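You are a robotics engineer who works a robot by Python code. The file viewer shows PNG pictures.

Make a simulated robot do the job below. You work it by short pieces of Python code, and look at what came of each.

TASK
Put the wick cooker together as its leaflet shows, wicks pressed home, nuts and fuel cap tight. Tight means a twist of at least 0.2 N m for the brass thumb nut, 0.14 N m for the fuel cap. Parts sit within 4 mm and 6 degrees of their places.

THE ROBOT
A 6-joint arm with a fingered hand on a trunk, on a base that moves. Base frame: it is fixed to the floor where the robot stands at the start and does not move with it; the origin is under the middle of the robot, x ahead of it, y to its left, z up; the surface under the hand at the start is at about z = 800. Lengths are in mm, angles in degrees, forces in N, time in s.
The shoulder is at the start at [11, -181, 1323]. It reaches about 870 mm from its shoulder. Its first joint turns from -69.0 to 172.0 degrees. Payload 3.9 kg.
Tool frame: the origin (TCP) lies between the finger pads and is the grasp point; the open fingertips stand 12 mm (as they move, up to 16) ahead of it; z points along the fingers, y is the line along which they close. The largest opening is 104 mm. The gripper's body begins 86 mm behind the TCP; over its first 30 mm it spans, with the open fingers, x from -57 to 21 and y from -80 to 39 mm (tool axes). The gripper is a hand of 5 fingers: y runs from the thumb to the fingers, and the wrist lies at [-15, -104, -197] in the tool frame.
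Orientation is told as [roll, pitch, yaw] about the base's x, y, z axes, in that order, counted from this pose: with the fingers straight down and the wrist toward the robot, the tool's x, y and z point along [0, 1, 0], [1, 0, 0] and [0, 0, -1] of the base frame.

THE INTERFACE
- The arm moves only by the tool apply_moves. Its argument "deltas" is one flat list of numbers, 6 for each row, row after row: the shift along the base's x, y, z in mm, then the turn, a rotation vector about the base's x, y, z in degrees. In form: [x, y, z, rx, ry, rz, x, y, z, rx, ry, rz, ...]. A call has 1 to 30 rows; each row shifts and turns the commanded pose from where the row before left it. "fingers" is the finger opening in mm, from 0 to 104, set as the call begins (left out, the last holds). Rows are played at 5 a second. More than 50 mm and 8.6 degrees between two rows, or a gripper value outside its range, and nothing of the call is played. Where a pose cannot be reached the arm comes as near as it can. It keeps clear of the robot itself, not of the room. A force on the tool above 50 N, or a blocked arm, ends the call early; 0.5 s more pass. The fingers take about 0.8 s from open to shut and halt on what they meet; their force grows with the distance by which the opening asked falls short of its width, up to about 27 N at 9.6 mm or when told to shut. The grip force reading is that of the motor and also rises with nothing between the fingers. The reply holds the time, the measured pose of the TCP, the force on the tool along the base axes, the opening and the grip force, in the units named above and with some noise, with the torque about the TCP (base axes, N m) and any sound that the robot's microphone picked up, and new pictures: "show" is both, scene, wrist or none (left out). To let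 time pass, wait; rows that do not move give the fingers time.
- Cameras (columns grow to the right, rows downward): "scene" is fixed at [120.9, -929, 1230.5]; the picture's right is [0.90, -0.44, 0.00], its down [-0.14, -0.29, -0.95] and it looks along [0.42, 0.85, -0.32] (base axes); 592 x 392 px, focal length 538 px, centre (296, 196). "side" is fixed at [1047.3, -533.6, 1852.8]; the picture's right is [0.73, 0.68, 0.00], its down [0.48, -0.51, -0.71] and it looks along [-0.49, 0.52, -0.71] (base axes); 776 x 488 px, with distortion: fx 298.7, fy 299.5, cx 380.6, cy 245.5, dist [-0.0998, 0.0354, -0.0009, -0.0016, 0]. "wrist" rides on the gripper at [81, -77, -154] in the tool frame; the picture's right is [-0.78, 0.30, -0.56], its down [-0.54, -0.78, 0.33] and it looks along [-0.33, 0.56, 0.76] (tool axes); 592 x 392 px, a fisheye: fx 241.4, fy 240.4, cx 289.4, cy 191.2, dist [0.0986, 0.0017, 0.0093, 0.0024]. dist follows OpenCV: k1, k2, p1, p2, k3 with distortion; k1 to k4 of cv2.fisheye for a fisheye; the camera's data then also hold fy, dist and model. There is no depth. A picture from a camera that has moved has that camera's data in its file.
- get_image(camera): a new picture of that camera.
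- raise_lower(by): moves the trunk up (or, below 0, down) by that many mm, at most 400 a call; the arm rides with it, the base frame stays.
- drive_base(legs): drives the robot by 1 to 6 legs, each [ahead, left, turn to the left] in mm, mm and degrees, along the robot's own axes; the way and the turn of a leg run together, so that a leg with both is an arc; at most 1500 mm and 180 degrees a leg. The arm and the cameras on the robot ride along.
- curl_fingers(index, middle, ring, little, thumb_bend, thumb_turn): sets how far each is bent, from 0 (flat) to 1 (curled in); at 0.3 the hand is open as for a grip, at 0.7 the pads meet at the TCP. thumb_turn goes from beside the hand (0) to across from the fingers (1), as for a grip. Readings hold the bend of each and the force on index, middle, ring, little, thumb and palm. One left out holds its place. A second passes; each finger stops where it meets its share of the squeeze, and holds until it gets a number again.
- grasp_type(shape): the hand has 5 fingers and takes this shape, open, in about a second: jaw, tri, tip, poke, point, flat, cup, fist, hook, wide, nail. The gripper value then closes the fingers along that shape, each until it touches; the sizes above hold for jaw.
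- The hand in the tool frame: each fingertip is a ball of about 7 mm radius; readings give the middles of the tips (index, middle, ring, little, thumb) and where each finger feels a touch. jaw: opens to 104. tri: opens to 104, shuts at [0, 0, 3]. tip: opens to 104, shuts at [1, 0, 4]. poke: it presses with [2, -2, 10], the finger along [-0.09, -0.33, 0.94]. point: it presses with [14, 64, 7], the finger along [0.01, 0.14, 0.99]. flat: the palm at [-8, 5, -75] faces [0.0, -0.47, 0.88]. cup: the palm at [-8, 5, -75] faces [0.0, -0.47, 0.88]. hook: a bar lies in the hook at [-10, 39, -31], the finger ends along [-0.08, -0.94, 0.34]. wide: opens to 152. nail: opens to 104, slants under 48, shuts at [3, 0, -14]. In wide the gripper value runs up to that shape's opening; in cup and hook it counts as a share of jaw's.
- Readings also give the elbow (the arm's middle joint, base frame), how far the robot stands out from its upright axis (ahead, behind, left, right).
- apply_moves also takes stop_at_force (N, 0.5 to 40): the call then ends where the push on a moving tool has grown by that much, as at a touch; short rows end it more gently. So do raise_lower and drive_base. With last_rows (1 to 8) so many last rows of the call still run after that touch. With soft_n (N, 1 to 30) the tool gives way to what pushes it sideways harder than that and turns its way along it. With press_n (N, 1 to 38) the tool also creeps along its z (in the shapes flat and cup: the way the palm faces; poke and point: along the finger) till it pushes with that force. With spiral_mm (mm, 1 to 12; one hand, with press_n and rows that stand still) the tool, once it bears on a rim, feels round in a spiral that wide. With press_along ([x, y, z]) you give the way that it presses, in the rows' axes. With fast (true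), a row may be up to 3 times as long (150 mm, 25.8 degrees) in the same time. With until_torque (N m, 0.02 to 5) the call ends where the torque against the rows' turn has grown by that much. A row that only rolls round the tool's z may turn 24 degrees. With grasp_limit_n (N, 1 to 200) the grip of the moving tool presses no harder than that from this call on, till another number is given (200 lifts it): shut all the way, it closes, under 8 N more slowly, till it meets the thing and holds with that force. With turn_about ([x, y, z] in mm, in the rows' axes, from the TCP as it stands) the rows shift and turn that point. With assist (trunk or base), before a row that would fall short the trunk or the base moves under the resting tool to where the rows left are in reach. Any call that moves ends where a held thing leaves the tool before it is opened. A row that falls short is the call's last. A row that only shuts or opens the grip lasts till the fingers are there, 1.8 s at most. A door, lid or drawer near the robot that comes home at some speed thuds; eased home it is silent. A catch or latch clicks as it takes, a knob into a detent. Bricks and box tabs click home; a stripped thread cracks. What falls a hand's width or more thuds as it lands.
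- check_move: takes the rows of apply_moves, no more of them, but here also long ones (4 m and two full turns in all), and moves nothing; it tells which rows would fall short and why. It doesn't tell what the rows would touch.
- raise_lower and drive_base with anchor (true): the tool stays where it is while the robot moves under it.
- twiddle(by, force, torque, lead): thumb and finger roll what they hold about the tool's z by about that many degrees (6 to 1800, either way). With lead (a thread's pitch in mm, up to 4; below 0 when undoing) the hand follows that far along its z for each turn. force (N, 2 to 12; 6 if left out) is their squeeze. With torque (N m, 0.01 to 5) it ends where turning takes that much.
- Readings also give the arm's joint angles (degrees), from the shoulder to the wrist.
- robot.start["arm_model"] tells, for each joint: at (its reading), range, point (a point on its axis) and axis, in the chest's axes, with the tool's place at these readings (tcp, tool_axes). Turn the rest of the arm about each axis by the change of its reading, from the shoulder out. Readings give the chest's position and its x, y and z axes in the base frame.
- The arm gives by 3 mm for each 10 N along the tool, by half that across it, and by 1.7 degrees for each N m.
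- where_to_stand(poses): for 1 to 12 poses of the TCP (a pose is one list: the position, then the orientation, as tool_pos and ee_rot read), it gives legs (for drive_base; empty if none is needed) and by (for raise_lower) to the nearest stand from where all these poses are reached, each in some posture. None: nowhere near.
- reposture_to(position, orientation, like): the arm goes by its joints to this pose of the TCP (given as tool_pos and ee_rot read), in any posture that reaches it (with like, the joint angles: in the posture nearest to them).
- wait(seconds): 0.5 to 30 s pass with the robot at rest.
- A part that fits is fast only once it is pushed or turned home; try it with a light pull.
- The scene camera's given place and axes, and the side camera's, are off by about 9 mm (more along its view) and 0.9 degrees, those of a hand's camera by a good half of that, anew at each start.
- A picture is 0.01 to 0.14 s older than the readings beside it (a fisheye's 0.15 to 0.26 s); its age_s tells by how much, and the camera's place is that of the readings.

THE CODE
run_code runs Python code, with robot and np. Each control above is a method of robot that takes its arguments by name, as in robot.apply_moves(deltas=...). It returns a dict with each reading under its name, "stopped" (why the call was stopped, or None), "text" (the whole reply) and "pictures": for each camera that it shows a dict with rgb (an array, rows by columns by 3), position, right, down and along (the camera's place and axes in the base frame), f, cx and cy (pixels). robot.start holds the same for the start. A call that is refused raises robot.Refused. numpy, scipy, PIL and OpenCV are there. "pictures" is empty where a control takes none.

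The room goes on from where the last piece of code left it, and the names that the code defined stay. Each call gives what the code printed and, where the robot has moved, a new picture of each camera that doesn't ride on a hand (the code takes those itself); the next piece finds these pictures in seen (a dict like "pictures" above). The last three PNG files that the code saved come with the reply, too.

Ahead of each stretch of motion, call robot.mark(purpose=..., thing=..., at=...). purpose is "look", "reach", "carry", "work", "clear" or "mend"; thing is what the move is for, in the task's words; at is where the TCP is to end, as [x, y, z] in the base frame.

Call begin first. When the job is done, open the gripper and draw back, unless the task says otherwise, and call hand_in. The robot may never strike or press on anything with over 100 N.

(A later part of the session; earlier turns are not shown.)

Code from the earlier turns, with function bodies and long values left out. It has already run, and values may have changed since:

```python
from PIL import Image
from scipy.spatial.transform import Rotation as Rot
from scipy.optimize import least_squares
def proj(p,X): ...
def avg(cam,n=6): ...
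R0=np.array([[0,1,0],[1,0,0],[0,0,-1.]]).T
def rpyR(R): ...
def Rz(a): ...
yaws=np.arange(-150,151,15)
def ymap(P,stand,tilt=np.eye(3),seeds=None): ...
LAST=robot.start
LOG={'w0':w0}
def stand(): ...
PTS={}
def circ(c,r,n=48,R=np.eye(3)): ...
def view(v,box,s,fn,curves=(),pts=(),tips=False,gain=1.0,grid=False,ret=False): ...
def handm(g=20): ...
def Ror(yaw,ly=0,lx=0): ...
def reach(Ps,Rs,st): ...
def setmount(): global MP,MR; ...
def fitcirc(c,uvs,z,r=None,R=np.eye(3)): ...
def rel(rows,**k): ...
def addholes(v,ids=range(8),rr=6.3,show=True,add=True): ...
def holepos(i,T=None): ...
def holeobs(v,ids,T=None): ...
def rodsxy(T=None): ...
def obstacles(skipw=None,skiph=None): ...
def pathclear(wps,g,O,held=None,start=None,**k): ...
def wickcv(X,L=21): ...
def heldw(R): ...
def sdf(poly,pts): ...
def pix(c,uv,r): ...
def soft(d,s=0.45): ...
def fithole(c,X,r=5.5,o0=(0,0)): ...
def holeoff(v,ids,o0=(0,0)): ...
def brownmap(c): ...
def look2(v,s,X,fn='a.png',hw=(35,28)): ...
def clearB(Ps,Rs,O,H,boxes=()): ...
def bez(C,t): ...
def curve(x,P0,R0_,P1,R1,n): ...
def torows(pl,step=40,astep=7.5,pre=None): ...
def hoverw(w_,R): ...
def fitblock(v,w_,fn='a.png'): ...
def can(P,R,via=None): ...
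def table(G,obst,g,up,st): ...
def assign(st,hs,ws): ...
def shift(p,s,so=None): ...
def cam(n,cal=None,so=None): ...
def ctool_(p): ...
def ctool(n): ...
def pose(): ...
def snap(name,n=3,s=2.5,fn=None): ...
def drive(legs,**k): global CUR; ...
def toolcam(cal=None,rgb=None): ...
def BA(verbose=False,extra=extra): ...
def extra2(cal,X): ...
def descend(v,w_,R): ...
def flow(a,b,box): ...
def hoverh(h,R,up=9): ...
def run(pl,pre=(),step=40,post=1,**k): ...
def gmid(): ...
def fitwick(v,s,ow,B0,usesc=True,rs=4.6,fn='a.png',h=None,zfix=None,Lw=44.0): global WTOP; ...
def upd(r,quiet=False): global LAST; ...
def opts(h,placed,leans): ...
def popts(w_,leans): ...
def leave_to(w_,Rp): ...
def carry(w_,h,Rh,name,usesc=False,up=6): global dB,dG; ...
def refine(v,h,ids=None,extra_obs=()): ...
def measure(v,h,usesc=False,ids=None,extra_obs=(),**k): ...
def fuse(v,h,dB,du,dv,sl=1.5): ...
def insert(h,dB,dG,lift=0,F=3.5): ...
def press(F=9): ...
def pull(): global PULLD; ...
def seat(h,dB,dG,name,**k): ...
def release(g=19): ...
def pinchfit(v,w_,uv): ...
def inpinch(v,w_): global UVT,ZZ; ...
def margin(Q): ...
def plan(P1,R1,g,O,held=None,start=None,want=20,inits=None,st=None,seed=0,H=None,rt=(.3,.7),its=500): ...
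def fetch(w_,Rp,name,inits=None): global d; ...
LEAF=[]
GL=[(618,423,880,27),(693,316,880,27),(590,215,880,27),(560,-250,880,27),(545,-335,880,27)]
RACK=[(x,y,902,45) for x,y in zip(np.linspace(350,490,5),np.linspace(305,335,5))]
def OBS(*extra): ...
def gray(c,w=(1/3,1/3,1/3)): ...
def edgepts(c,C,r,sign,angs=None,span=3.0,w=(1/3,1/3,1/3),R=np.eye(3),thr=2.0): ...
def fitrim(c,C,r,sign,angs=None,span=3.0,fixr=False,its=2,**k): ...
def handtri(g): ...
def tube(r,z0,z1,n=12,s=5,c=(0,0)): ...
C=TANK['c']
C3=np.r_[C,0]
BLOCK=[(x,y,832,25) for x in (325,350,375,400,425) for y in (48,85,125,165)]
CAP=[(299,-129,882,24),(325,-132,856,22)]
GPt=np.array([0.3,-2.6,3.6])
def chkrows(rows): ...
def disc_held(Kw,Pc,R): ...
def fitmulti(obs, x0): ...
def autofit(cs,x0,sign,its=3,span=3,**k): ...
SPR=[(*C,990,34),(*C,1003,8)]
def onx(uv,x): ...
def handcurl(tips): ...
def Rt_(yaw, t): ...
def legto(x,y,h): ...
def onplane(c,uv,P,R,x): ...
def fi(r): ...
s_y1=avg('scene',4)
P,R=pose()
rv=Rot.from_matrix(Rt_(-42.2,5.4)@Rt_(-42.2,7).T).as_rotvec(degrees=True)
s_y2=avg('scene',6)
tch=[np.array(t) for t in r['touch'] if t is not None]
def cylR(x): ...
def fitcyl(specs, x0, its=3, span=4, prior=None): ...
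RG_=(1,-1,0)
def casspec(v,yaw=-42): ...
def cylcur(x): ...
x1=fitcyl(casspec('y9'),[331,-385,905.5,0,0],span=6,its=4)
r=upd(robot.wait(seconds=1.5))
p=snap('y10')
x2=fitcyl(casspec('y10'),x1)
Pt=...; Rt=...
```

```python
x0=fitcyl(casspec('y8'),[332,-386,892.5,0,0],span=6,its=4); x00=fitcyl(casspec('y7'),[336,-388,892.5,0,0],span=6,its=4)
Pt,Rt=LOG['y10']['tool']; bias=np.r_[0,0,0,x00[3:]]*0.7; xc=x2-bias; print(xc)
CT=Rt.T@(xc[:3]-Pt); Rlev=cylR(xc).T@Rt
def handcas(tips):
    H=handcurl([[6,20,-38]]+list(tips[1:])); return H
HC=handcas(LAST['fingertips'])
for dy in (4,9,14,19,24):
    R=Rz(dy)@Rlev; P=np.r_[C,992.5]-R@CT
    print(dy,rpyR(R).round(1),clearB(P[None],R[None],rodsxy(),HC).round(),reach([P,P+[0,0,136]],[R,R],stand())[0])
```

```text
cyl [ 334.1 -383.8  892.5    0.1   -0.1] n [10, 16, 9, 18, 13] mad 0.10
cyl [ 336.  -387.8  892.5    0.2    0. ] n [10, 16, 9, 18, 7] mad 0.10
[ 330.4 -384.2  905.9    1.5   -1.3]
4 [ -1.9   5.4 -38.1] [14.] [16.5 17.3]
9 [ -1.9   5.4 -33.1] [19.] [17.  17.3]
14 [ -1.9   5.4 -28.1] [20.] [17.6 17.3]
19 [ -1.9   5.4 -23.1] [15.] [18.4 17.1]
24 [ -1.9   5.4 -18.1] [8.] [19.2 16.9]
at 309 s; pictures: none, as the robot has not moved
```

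```python
R1=Rz(12)@Rlev; P0,R0_=pose(); Tseat=np.r_[C,992.3]-R1@CT
a=np.linspace(0,2*np.pi,28,endpoint=False)
Wd=np.array([[67*np.cos(t),67*np.sin(t),z] for z in(-88,-50,-5) for t in a]); held=np.c_[CT+Wd@Rlev,np.full(len(Wd),5.)]
pl=plan(Tseat+[0,0,132],R1,0,OBS(*SPR,(*C,986,55),*CAP),held=held,H=HC[::6],start=(P0,R0_),want=13,inits=[([345,-370,1080],[390,-250,1160])],its=600,rt=(.2,.7))
print(pl['Ps'][::20].round().tolist(),Tseat)
rows=list(torows(pl,30))+[[0,0,z,0,0,0] for z in(-12,-24,-28,-24,-12,0,0)]
t=chkrows(rows); print(t,len(rows))
if t.startswith('every') and pl['ok']:
    r=rel(rows); fi(r)
    p=snap('y11',fn='a.png'); s_y11=avg('scene',6); Pt,Rt=p['tool']
    x3=fitcyl(casspec('y11',-30),np.r_[Pt+Rt@CT,0,0],span=4,its=4); print('bottom centre',x3[:3]+cylR(x3)@[0,0,-91.5])
    view('y11',(150,110,390,340),4.5,'a.png',curves=cylcur(x3)+[circ(C3+[0,0,905],75),circ(C3+[0,0,905],72),circ(C3+[0,0,985.5],52)],gain=1.3)
    view(s_y11,(195,120,325,260),8,'b.png',curves=cylcur(x3)[1:3]+[circ(C3+[0,0,905],75)],gain=1.3)
```

```text
plan: length 413 shortfall 0.0 reach margin 17 zmax 1138 [70 76 72 68 53 33 13 20 35 33 19 13]
[[332.0, -367.0, 897.0], [337.0, -357.0, 932.0], [349.0, -345.0, 979.0], [363.0, -329.0, 1030.0], [376.0, -309.0, 1075.0], [388.0, -282.0, 1109.0], [399.0, -249.0, 1130.0], [408.0, -210.0, 1138.0], [417.0, -171.0, 1134.0], [423.0, -138.0, 1124.0]] [ 424.2 -122.9  983.1]
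every row is in reach 23
t 313.4 P [422.2, -122.8, 1015.0] rpy [-1.9, 5.4, -30.4] F [0.7, 0.8, -2.2] M [0.05, -0.01, 0.01] gap 66.2 gf 11.0 heard None stop 
  tips [[5.9, -4.5, -58.2], [-19.7, 87.8, -4.1], [-36.5, 83.9, -10.3], [-54.1, 77.9, -37.8], [-2.1, -62.8, -0.9]] 
  f [0.0, 8.0, 3.3, 0.0, 10.3, 0.0] touch [None, [-18.8, 80.0, -14.4], [-34.6, 78.9, -14.9], None, [-2.5, -56.6, -2.1]] bend [1.0, 0.12, 0.11, 0.0, 0.0, 1.0] meanF [0.45, -0.12, -2.36]
cyl [ 424.7 -139.6 1024.4    1.3   -1.1] n [10, 16, 9, 15, 1] mad 0.10
bottom centre [ 426.4 -137.4  932.9]
at 313 s; pictures: scene, side, a.png, b.png
```

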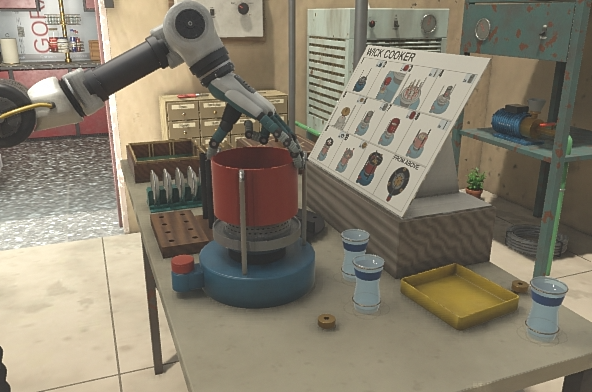

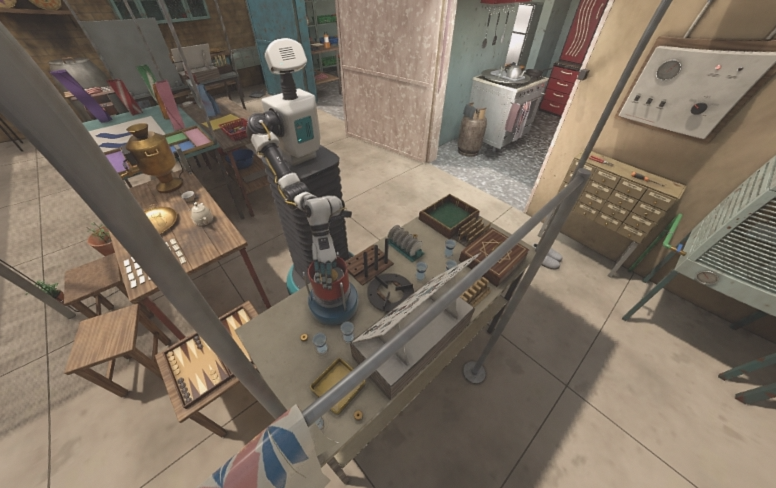

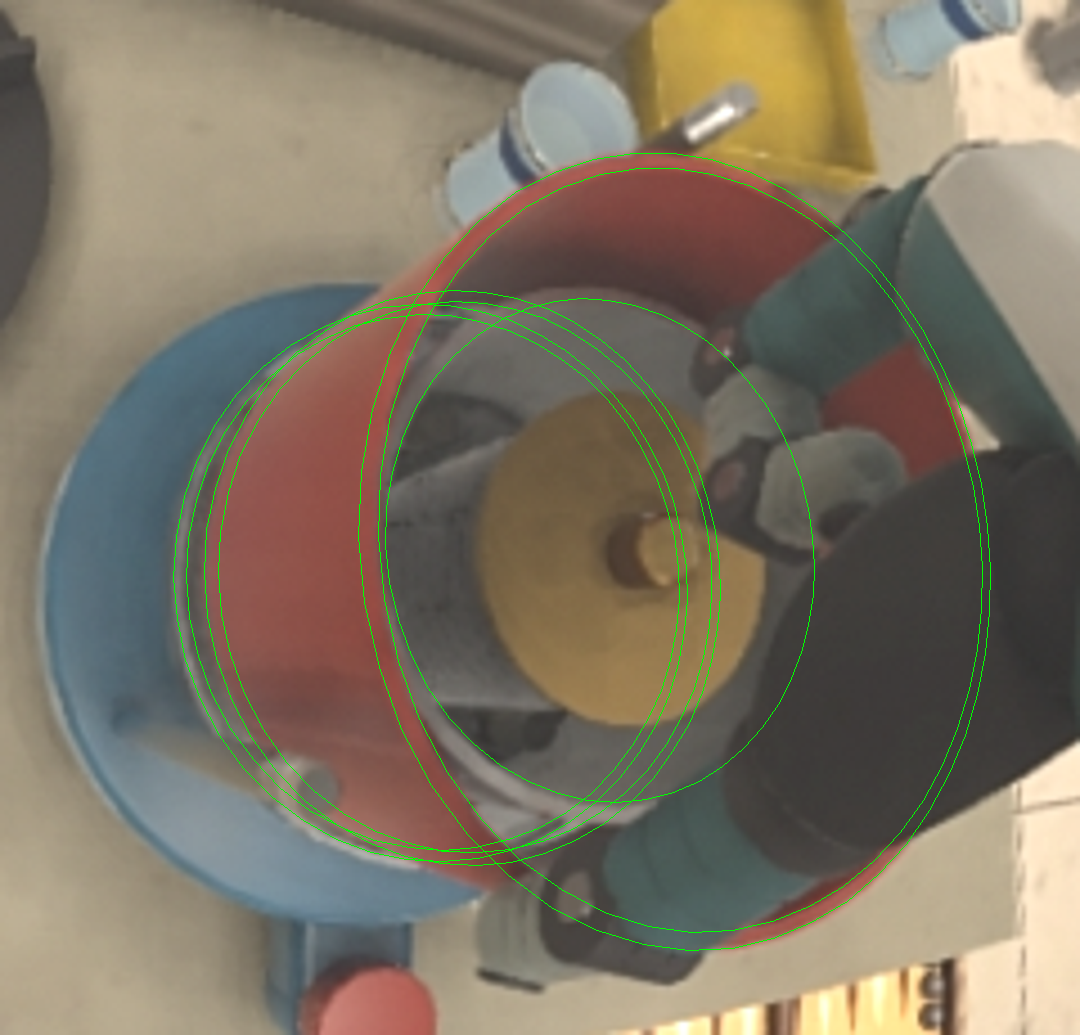

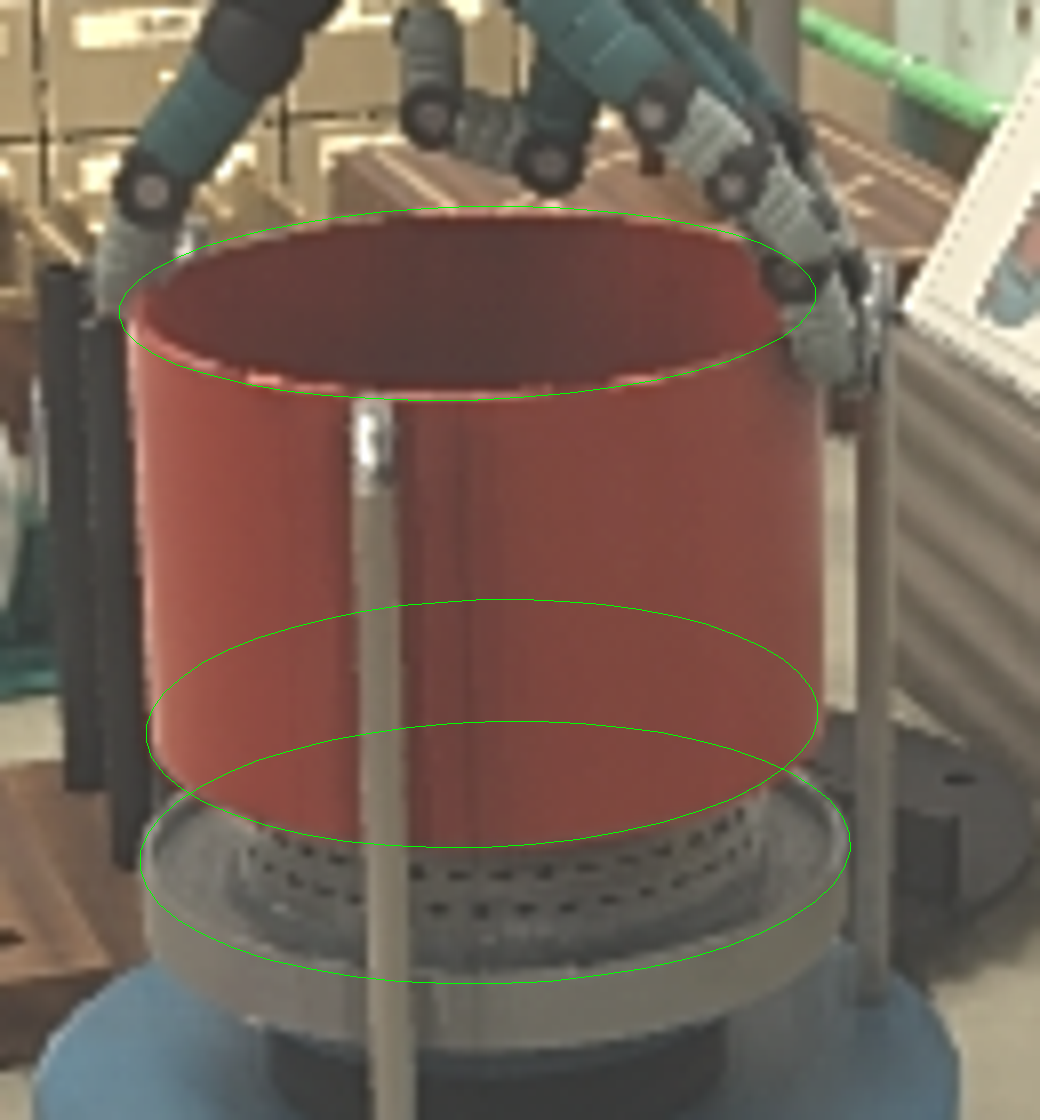

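```python
c=cam('y11')
Cp,_=fitrim(c,C3+[0,0,989],34,-1,span=3,its=3,w=(1,0,-1),angs=range(40,260,6),fixr=True)
Cq,_=fitrim(c,C3+[0,0,985.5],52,1,span=3,its=3,angs=list(range(150,215,5)),fixr=True)
Ct,_=fitrim(c,C3+[0,0,905],75,0,span=2.5,its=3,w=(1,0,-1),angs=range(60,175,5),fixr=True)
b=x3[:3]+cylR(x3)@[0,0,-91.5]; print('offset vs plate',b[:2]-Ct[:2],'vs spreader',b[:2]-Cp[:2])
```

```text
rim [ 424.6 -139.6  989. ] r 34.00 n 37 mad 0.18
rim [ 426.9 -140.   985.5] r 52.00 n 7 mad 0.10
rim [ 426.3 -139.3  905. ] r 75.00 n 19 mad 0.26
offset vs plate [0.1 1.8] vs spreader [1.8 2.2]
at 313 s; pictures: none, as the robot has not moved
```

```python
r=rel([[-0.1,-1.4,-5],[0,-0.8,-8],[0,0,-7],[0,0,-4],[0,0,-3],[0,0,-2],[0,0,-1.5],[0,0,-1.5],[0,0,-1.5],[0,0,-1.5]],stop_at_force=3); fi(r)
p=snap('y12'); s_y12=avg('scene',6); Pt,Rt=p['tool']
x4=fitcyl(casspec('y12',-30)[:4],np.r_[Pt+Rt@CT,0.5,-0.5],span=4,its=4); print('bottom centre',x4[:3]+cylR(x4)@[0,0,-91.5])
Ct,_=fitrim(cam('y12'),C3+[0,0,905],75,0,span=2.5,its=3,w=(1,0,-1),angs=range(60,175,5),fixr=True)
view('y12',(150,110,390,340),4.5,'a.png',gain=1.3)
view(s_y12,(195,140,325,265),8,'b.png',curves=[circ(C3+[0,0,992.3],70.5)],gain=1.3)
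```

```text
t 316.3 P [423.7, -123.4, 983.5] rpy [-1.9, 5.5, -30.4] F [0.7, 0.0, 0.2] M [0.0, 0.03, 0.02] gap 66.2 gf 11.2 heard None stop stopped in row 10: the force on the tool changed by as much as was ask
  tips [[5.9, -4.5, -58.2], [-19.7, 87.8, -4.1], [-36.5, 83.9, -10.3], [-54.1, 77.9, -37.8], [-3.6, -63.4, -1.2]] 
  f [0.0, 8.0, 3.7, 0.0, 10.5, 0.0] touch [None, [-18.7, 80.3, -14.8], [-34.1, 79.2, -14.6], None, [-2.7, -56.7, -1.8]] bend [1.0, 0.13, 0.11, 0.0, 0.0, 1.0] meanF None
cyl [ 425.8 -141.2  992.4    0.    -0.1] n [10, 16, 9, 13] mad 0.10
bottom centre [ 426.  -141.1  900.9]
rim [ 426.3 -140.6  905. ] r 75.00 n 18 mad 0.35
at 316 s; pictures: scene, side, a.png, b.png
```

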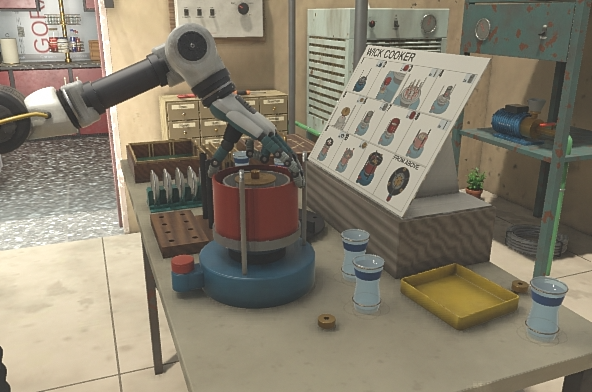

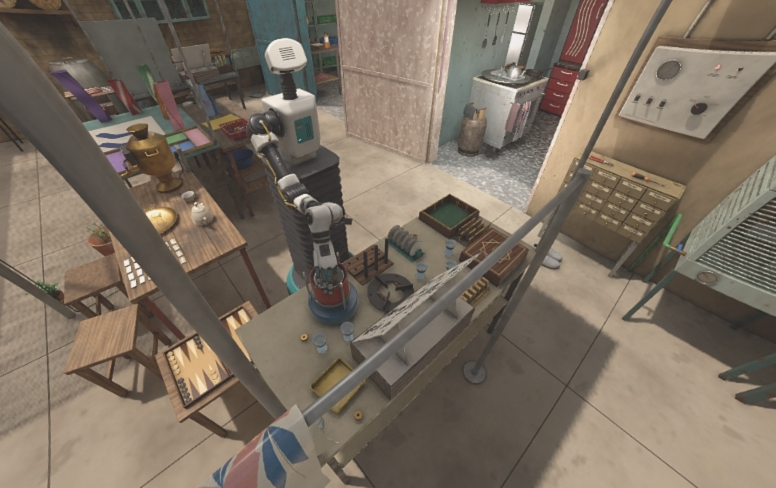

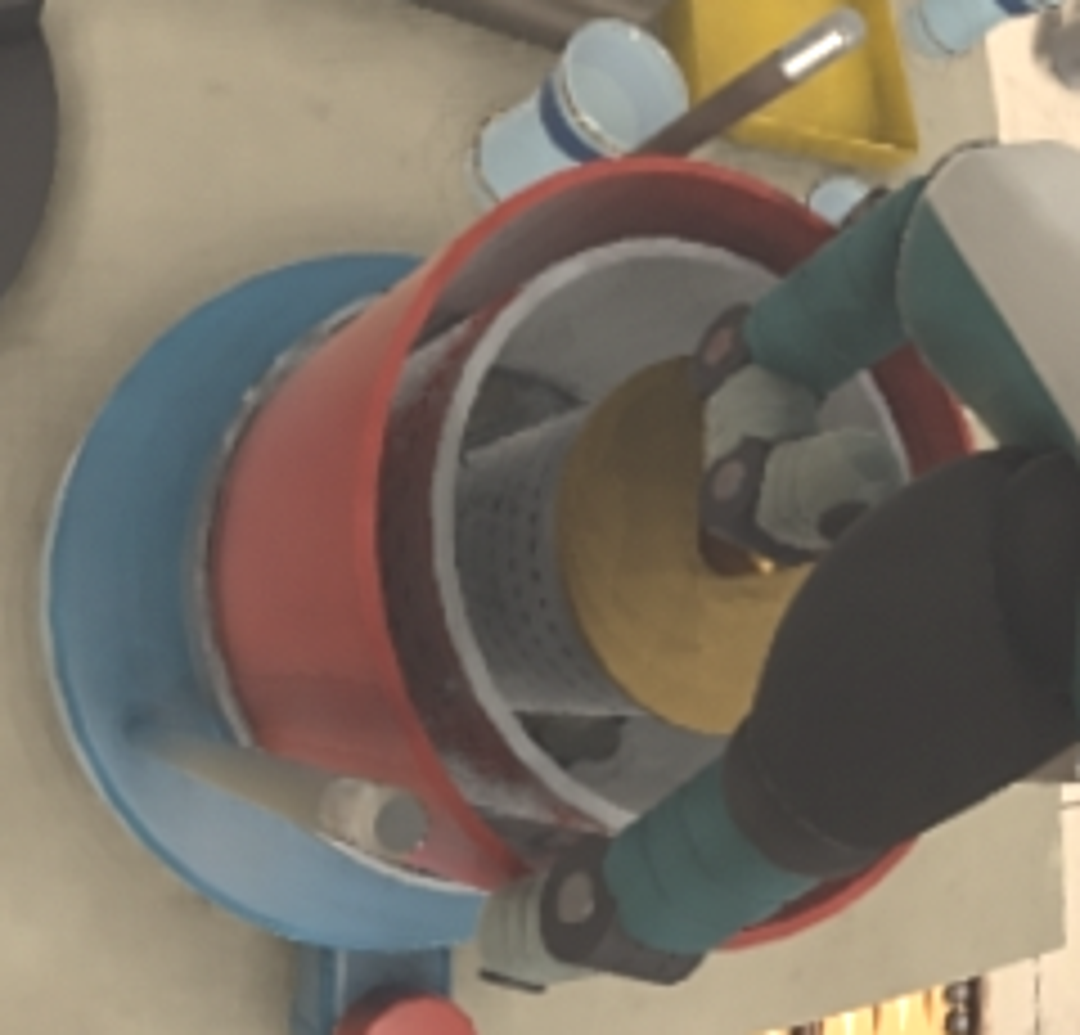

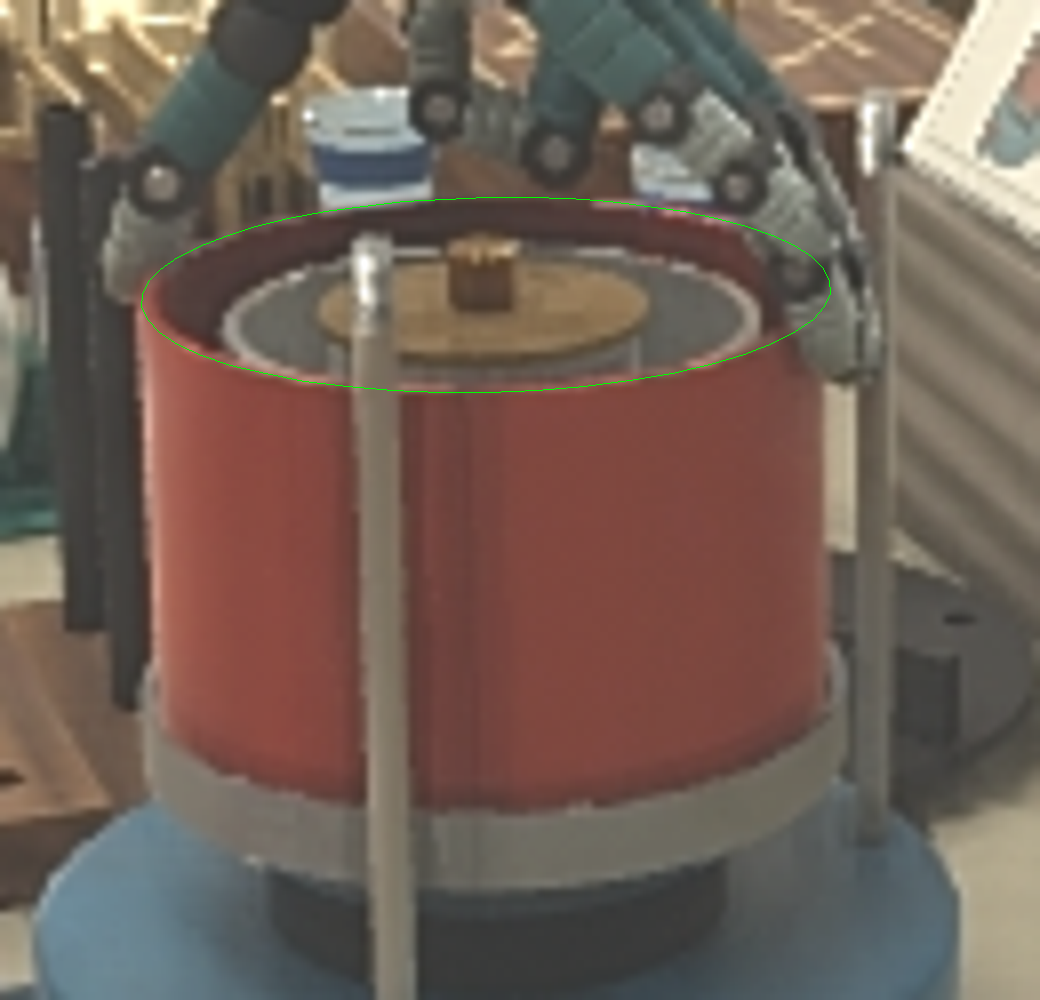

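```python
robot.mark(purpose='clear',thing='red casing',at=[424,-123,1050])
r=upd(robot.curl_fingers(middle=0.0,ring=0.0,thumb_bend=0.1)); fi(r)
p=snap('y13'); Pt,Rt=p['tool']; x5=fitcyl(casspec('y13',-30)[:4],x4,span=3,its=3)
ims=[]
for v,X in (('u3',PTS['sp3']),('x4',PTS['sp3']),('v3',PTS['sp3']),('w1',PTS['sp2']),('w1',PTS['sp1']),('y13',PTS['sp3'])):
    uv=proj(cam(v),X)[0]; print(v,uv.round(),np.round(cam(v)['position'])); box=(int(uv[0]-20),int(uv[1]-20),int(uv[0]-20)+40,int(uv[1]-20)+40)
    ims.append(np.array(view(v,box,12,None,curves=[circ(X,7.5),circ(X,5)],ret=True,gain=2.2)))
Image.fromarray(np.vstack([np.hstack(ims[:3]),np.hstack(ims[3:])])).save('a.png')
view('v1',(220,0,470,140),6,'b.png',curves=[circ([*PTS[k][:2],z],7.5) for k in('sp2','sp3') for z in(959,812)],gain=1.6)
print([PTS[k] for k in('sp1','sp2','sp3','rodA','rodB','rodC')],rodsxy())
```

```text
t 317.6 P [423.6, -123.7, 983.6] rpy [-1.9, 5.4, -30.4] F [0.0, -0.1, -0.3] M [0.02, 0.01, -0.02] gap 70.8 gf 0.0 heard None stop 
  tips [[5.9, -4.5, -58.2], [-11.4, 106.2, -19.6], [-32.3, 96.8, -23.7], [-54.1, 77.9, -37.8], [-16.0, -69.6, -4.8]] 
  f [0.0, 0.0, 0.1, 0.0, 0.0, 0.0] touch None bend [1.0, 0.0, 0.0, 0.0, 0.2, 1.0] meanF [0.1, -0.05, 0.12]
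cyl [ 425.6 -142.5  992.7   -0.1    0.1] n [10, 16, 9, 13] mad 0.15
u3 [ 28. 174.] [ 370.  -45. 1155.]
x4 [ 45. 268.] [ 403.  -15. 1188.]
v3 [37. 28.] [ 353.    5. 1108.]
w1 [ 97. 282.] [ 458.   88. 1266.]
w1 [ 67. 236.] [ 458.   88. 1266.]
y13 [ 25. 233.] [ 410.  -18. 1138.]
[array([433.3, 173.3, 959. ]), array([428.1, 114.1, 958.8]), array([422.5,  54.6, 959. ]), array([ 377.2, -211.2, 1021.4]), array([ 514.2, -148.3, 1024.3]), array([ 393. ,  -62.6, 1025.3])] [(np.float64(376.758004193003), np.float64(-210.37285825442945), 1026, 4), (np.float64(512.941954120846), np.float64(-150.0244383741149), 1026, 4), (np.float64(392.5867144623222), np.float64(-62.259888089052154), 1026, 4)]
at 318 s; pictures: scene, side, a.png, b.png
```

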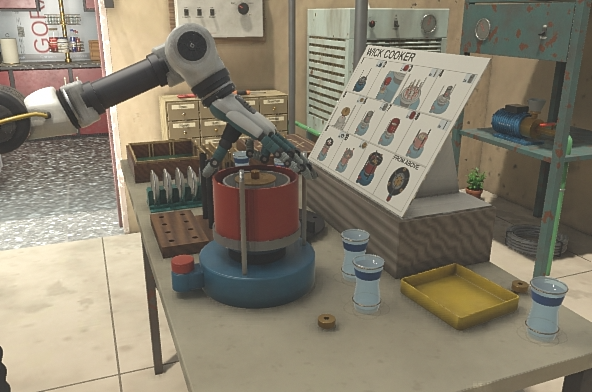

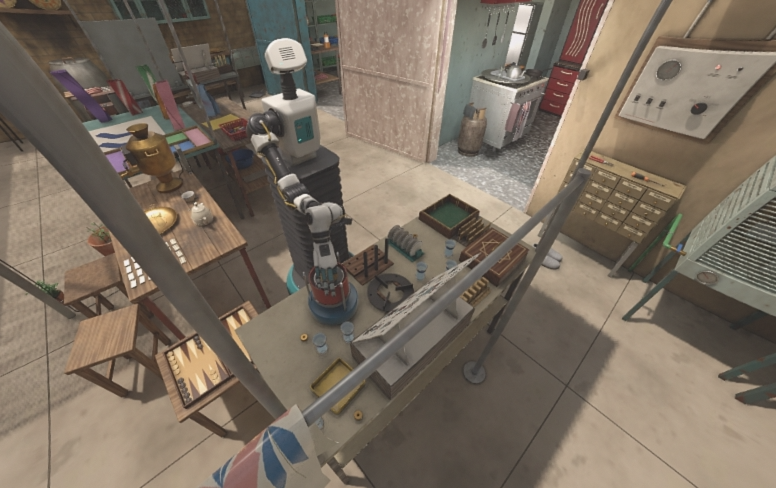

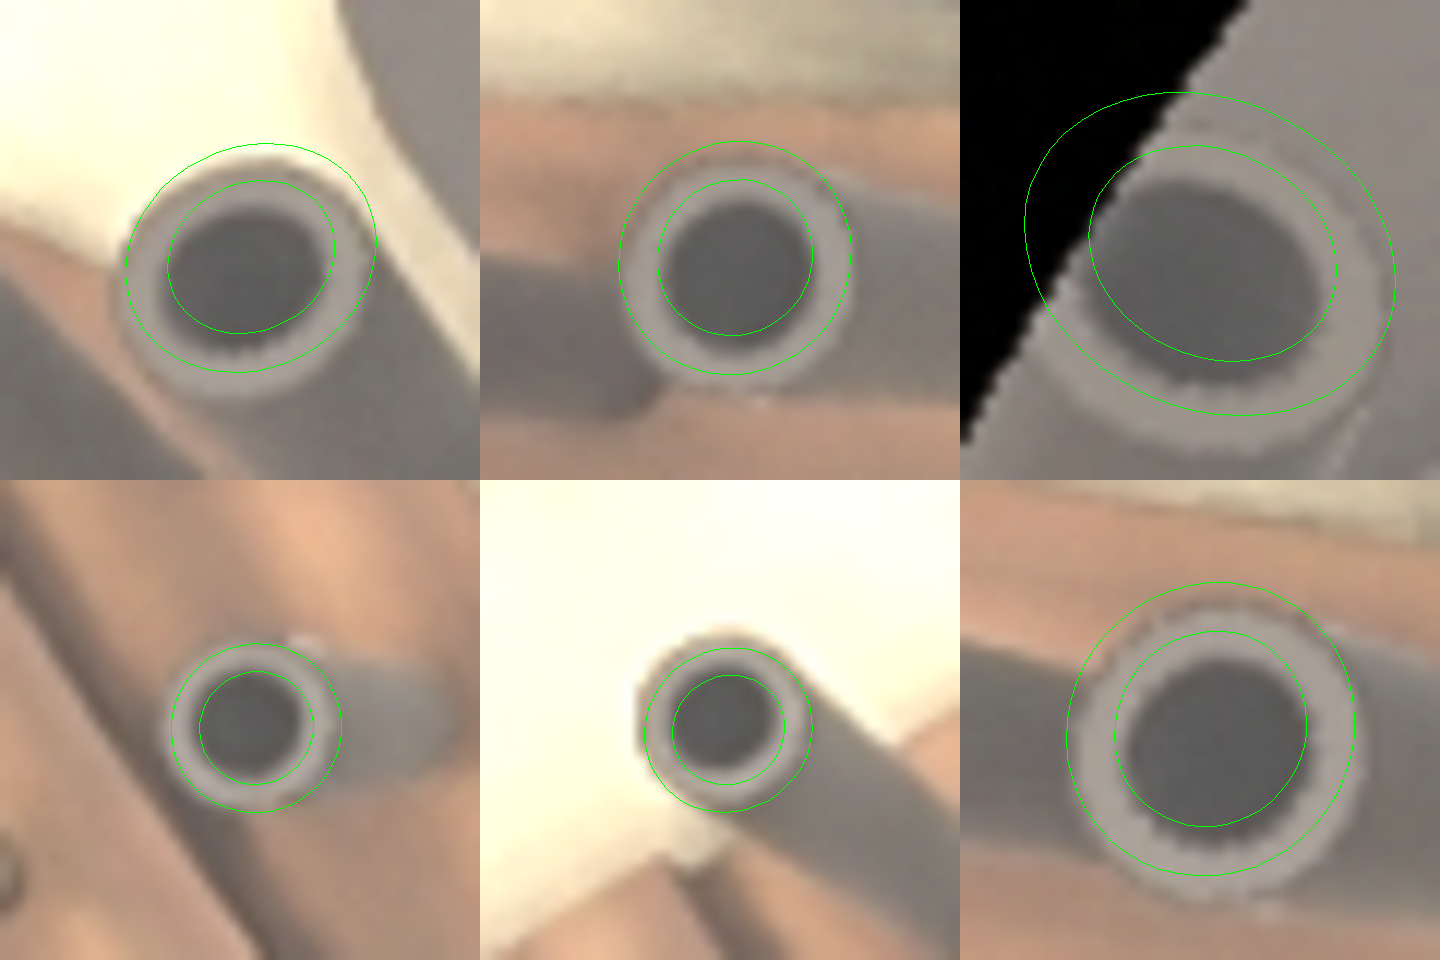

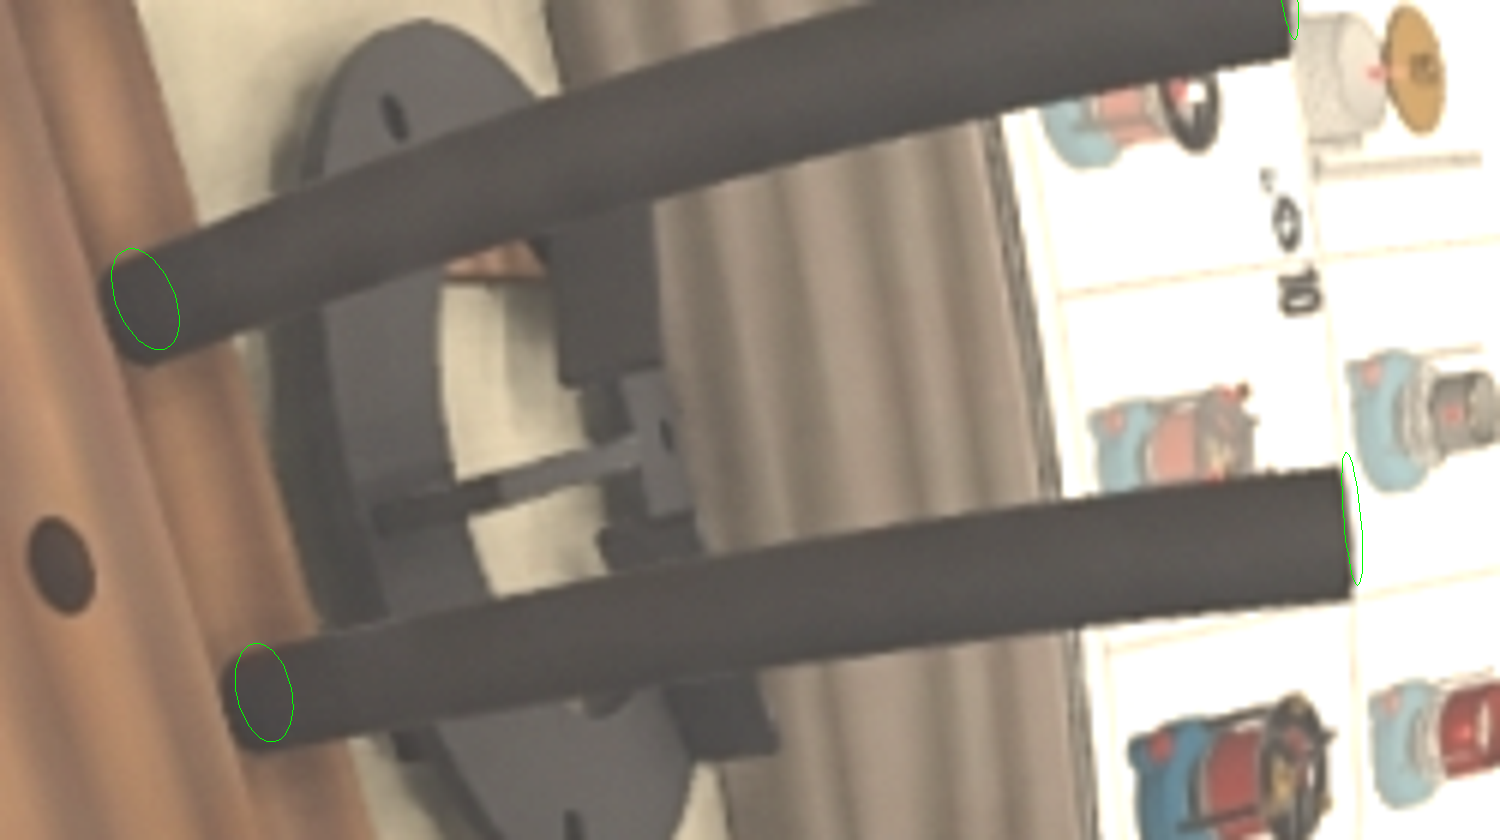

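```python
RODS={'A':np.array(rodsxy()[0][:2]),'B':np.array(rodsxy()[1][:2]),'C':np.array(rodsxy()[2][:2])}
SPS={1:np.array([432.6,173.6]),2:np.array([427.4,114.2]),3:np.array([421.3,54.4])}
YR={'A':(-55,-35,-15),'B':(-110,-95,-75),'C':(0,15,35)}
def evalstand(st,ly):
    Ps=[];Rs=[];idx=[]
    for k in 'ABC':
        for y in YR[k]:
            for z in (1175,996): Ps.append(np.r_[RODS[k],z]); Rs.append(Ror(y,ly))
    for k in (1,2,3):
        for y in (-60,-30,0):
            for z in (954,1040): Ps.append(np.r_[SPS[k],z]); Rs.append(Ror(y,ly))
    m,Q=reach(Ps,Rs,st); m=np.minimum(m,np.minimum((Q[:,3]-12)/2,Q[:,0]+15)); m=m.reshape(6,3,2).min(2); return m
res=[]
for ly in (-20,-35,-50):
  for x in (-200,-150,-100):
    for y in (350,420,490):
      for h in (0,-10):
        m=evalstand((x,y,h,0),ly); res.append((float(m.max(1).min().round()),ly,x,y,h,m.max(1).round().astype(int).tolist(),m.argmax(1).tolist()))
res.sort(reverse=True)
for r_ in res[:14]: print(r_)
```

```text
(-99.0, -20, -100, 490, 0, [20, -99, 19, 13, 23, 29], [1, 0, 0, 2, 2, 2])
(-99.0, -20, -100, 490, -10, [15, -99, 21, 3, 11, 20], [2, 0, 1, 0, 2, 2])
(-99.0, -20, -100, 420, 0, [20, -99, 17, 3, 11, 21], [1, 0, 1, 0, 2, 2])
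(-99.0, -20, -100, 420, -10, [26, -99, 16, -5, 1, 10], [2, 0, 2, 0, 0, 2])
(-99.0, -20, -100, 350, 0, [19, -99, 18, -5, 1, 9], [2, 0, 2, 0, 0, 2])
(-99.0, -20, -100, 350, -10, [18, -99, 10, -99, -7, -1], [2, 0, 2, 0, 0, 0])
(-99.0, -20, -150, 490, 0, [10, -99, 26, 15, 23, 31], [2, 0, 1, 2, 2, 2])
(-99.0, -20, -150, 490, -10, [-99, -99, 26, 6, 13, 21], [0, 0, 0, 0, 2, 2])
(-99.0, -20, -150, 420, 0, [25, -99, 23, 7, 13, 22], [2, 0, 2, 0, 2, 2])
(-99.0, -20, -150, 420, -10, [17, -99, 20, 1, 6, 11], [2, 0, 0, 0, 0, 2])
(-99.0, -20, -150, 350, 0, [21, -99, 17, 1, 6, 11], [2, 0, 2, 0, 0, 0])
(-99.0, -20, -150, 350, -10, [25, -99, 15, -99, -1, 4], [2, 0, 0, 0, 0, 0])
(-99.0, -20, -200, 490, 0, [-99, -99, 23, 17, 24, 25], [0, 0, 0, 2, 2, 2])
(-99.0, -20, -200, 490, -10, [-99, -99, 15, 8, 15, 18], [0, 0, 0, 2, 2, 2])
at 318 s; pictures: none, as the robot has not moved
```

```python
print(yaws)
for st in [(-120,470,0,0),(-80,450,0,0)]:
  for ly in (-20,-35):
    print(st,ly)
    tl=Ror(0,ly)@R0.T
    for k in 'ABC':
        print('  ',k,ymap(np.r_[RODS[k],1175],st,tl)[0],ymap(np.r_[RODS[k],996],st,tl)[0])
    for k in (1,3):
        print('  ',k,ymap(np.r_[SPS[k],954],st,tl)[0],ymap(np.r_[SPS[k],1040],st,tl)[0])
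```

```text
[-150 -135 -120 -105  -90  -75  -60  -45  -30  -15    0   15   30   45   60   75   90  105  120  135  150]
(-120, 470, 0, 0) -20
   A ......#######........ ......#######........
   B ..................... .....................
   C ....+##########+..... ....############.....
   1 ....###+++########+.. ...+++###########+...
   3 ....##############... ...++############+...
(-120, 470, 0, 0) -35
   A ......+#####+........ .......#######.......
   B .........####........ ...........#.........
   C .....########++##.... .....+###########....
   1 ......#+++++#######+. .....+##++++######+..
   3 ......############... .....#############+..
(-80, 450, 0, 0) -20
   A ....######+++........ .....#########.......
   B .......######........ ........####.........
   C ......+++##++++#..... ...+#############+...
   1 ....+++++++#######+.. .....++++++######+...
   3 ..#+##############+.. .....+###########+...
(-80, 450, 0, 0) -35
   A .....#####+..++#..... ......######++#......
   B ........#######...... ........######.......
   C .....+++###+...+++... ....#########+++##...
   1 ....+++++++++######+. ......++++++#######..
   3 ....+##############+. .....+############+..
at 318 s; pictures: none, as the robot has not moved
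```

```python
ST=(-85,460,0,0); LY=-32
BURN=[(*C,993,71),(*C,1003,8)]
def spobs(ks): return [(*SPS[k],959,7.7) for k in ks]
BASE=[(*C,906,75),(*C,852,101)]+LEAF+GL+RACK+BLOCK+CAP+[(558.6,61,845,102)]
for k,rest in((3,(1,2)),(2,(1,)),(1,())):
    out=[]
    for y in range(-45,61,15):
        R=Ror(y,LY); P=np.r_[SPS[k],951]-R@GPt
        out.append('%d:%.0f/%.0f'%(y,clearB(P[None],R[None],rodsxy()+BURN+BASE+spobs(rest),handm(32))[0],reach([P,P+[0,0,80]],[R,R],ST)[0].min()))
    print(k,out)
for k in 'ABC':
    out=[]
    for y in range(-60,61,10):
        R=Ror(y,LY); P=np.r_[RODS[k],994]-R@GPt; others=[o for o,kk in zip(rodsxy(),'ABC') if kk!=k]
        out.append('%d:%.0f/%.0f'%(y,clearB(P[None],R[None],others+BURN+BASE,handm(26))[0],reach([P,P+[0,0,180]],[R,R],ST)[0].min()))
    print(k,out)
```

```text
3 ['-45:17/18', '-30:25/17', '-15:33/18', '0:35/21', '15:26/26', '30:17/32', '45:11/27', '60:8/19']
2 ['-45:17/11', '-30:24/9', '-15:32/9', '0:36/11', '15:26/15', '30:17/22', '45:11/28', '60:8/30']
1 ['-45:86/4', '-30:88/1', '-15:92/0', '0:97/1', '15:99/4', '30:92/10', '45:87/17', '60:83/26']
A ['-60:1/25', '-50:3/25', '-40:6/25', '-30:5/27', '-20:1/21', '-10:-2/14', '0:-4/6', '10:-7/-3', '20:-7/-19', '30:-7/-26', '40:-7/-99', '50:-7/1', '60:-7/-99']
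B ['-60:-1/-99', '-50:-3/-99', '-40:-5/-99', '-30:-5/-99', '-20:-5/24', '-10:-5/37', '0:-5/39', '10:-5/36', '20:-5/33', '30:-5/31', '40:-3/29', '50:-1/-99', '60:1/-99']
C ['-60:-7/6', '-50:-7/8', '-40:-7/9', '-30:-7/10', '-20:-5/12', '-10:-2/15', '0:2/20', '10:6/14', '20:10/-3', '30:8/-99', '40:5/-99', '50:2/-99', '60:-1/-99']
at 318 s; pictures: none, as the robot has not moved
```

```python
r=rel([[0,0,12],[0,0,26],[0,0,22],[0,0,8]])
if not r['stopped'] and not r.get('heard'):
    RP=Ror(12,LY); PG=np.r_[SPS[3],951]-RP@GPt
    robot.mark(purpose='reach',thing='spacer tube',at=list(PG))
    r=drive([legto(-85,460,0)],)
    r=upd(robot.grasp_type(shape='tip'))
    pl=plan(PG+[0,0,24],RP,32,rodsxy()+BURN+BASE+spobs((1,2,3)),want=22,inits=[([490,120,1050],[440,60,1020])],its=500)
    print(pl['Ps'][::25].round().tolist())
    if pl['ok']:
        r=run(pl,post=2,fingers=32,grasp_limit_n=20); fi(r)
        p=snap('z1',fn='a.png'); Pt,Rt=p['tool']; print(Pt)
        X=np.r_[SPS[3],958.5]; uv=proj(cam('z1'),X)[0]
        view('z1',(uv[0]-150,uv[1]-45,uv[0]+50,uv[1]+65),7,'b.png',curves=[circ(X,7.65),circ(X,5),circ([*X[:2],811],7.65)],tips=True,gain=1.8)
```

```text
t 318.9 P [423.3, -124.5, 1051.1] rpy [-1.9, 5.4, -30.4] F [-1.2, -0.3, -1.0] M [-0.02, 0.0, 0.0] gap 70.8 gf 0.1 heard None stop 
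t 321.3 P [541.7, 181.0, 1053.0] rpy [-1.9, 5.5, -25.5] F [0.6, 0.9, 0.3] M [-0.02, 0.01, 0.02] gap 70.8 gf 0.0 heard None stop 
(-82.7, 460.1, 0.3, -0.900000000000091)
t 322.2 P [541.0, 179.8, 1051.8] rpy [-1.8, 5.5, -25.5] F [-0.8, -0.4, 0.5] M [0.02, -0.02, 0.03] gap 100.2 gf 0.1 heard None stop 
plan: length 187 shortfall 0.0 reach margin 19 zmax 1053 [118 113 104  93  83  71  56  46  40  33  24  19]
[[541.0, 180.0, 1052.0], [528.0, 168.0, 1052.0], [515.0, 153.0, 1043.0], [499.0, 136.0, 1031.0], [482.0, 118.0, 1019.0], [465.0, 100.0, 1007.0], [449.0, 83.0, 996.0], [435.0, 68.0, 987.0]]
t 324.5 P [421.1, 56.0, 978.9] rpy [-31.9, 0.0, 12.0] F [0.4, 0.7, 0.5] M [0.02, 0.0, -0.05] gap 33.1 gf 0.0 heard None stop 
  tips [[0.0, 22.9, 3.5], [-9.1, -4.5, -47.2], [-25.1, -6.5, -54.9], [-36.7, -8.5, -60.9], [-0.7, -23.8, 3.3]] 
  f [0.1, 0.1, 0.0, 0.1, 0.0, 0.1] touch None bend [0.57, 0.93, 0.95, 0.96, 0.57, 1.0] meanF [-0.11, 0.06, -0.2]
[422.4  56.  978.7]
at 325 s; pictures: scene, side, a.png, b.png
```

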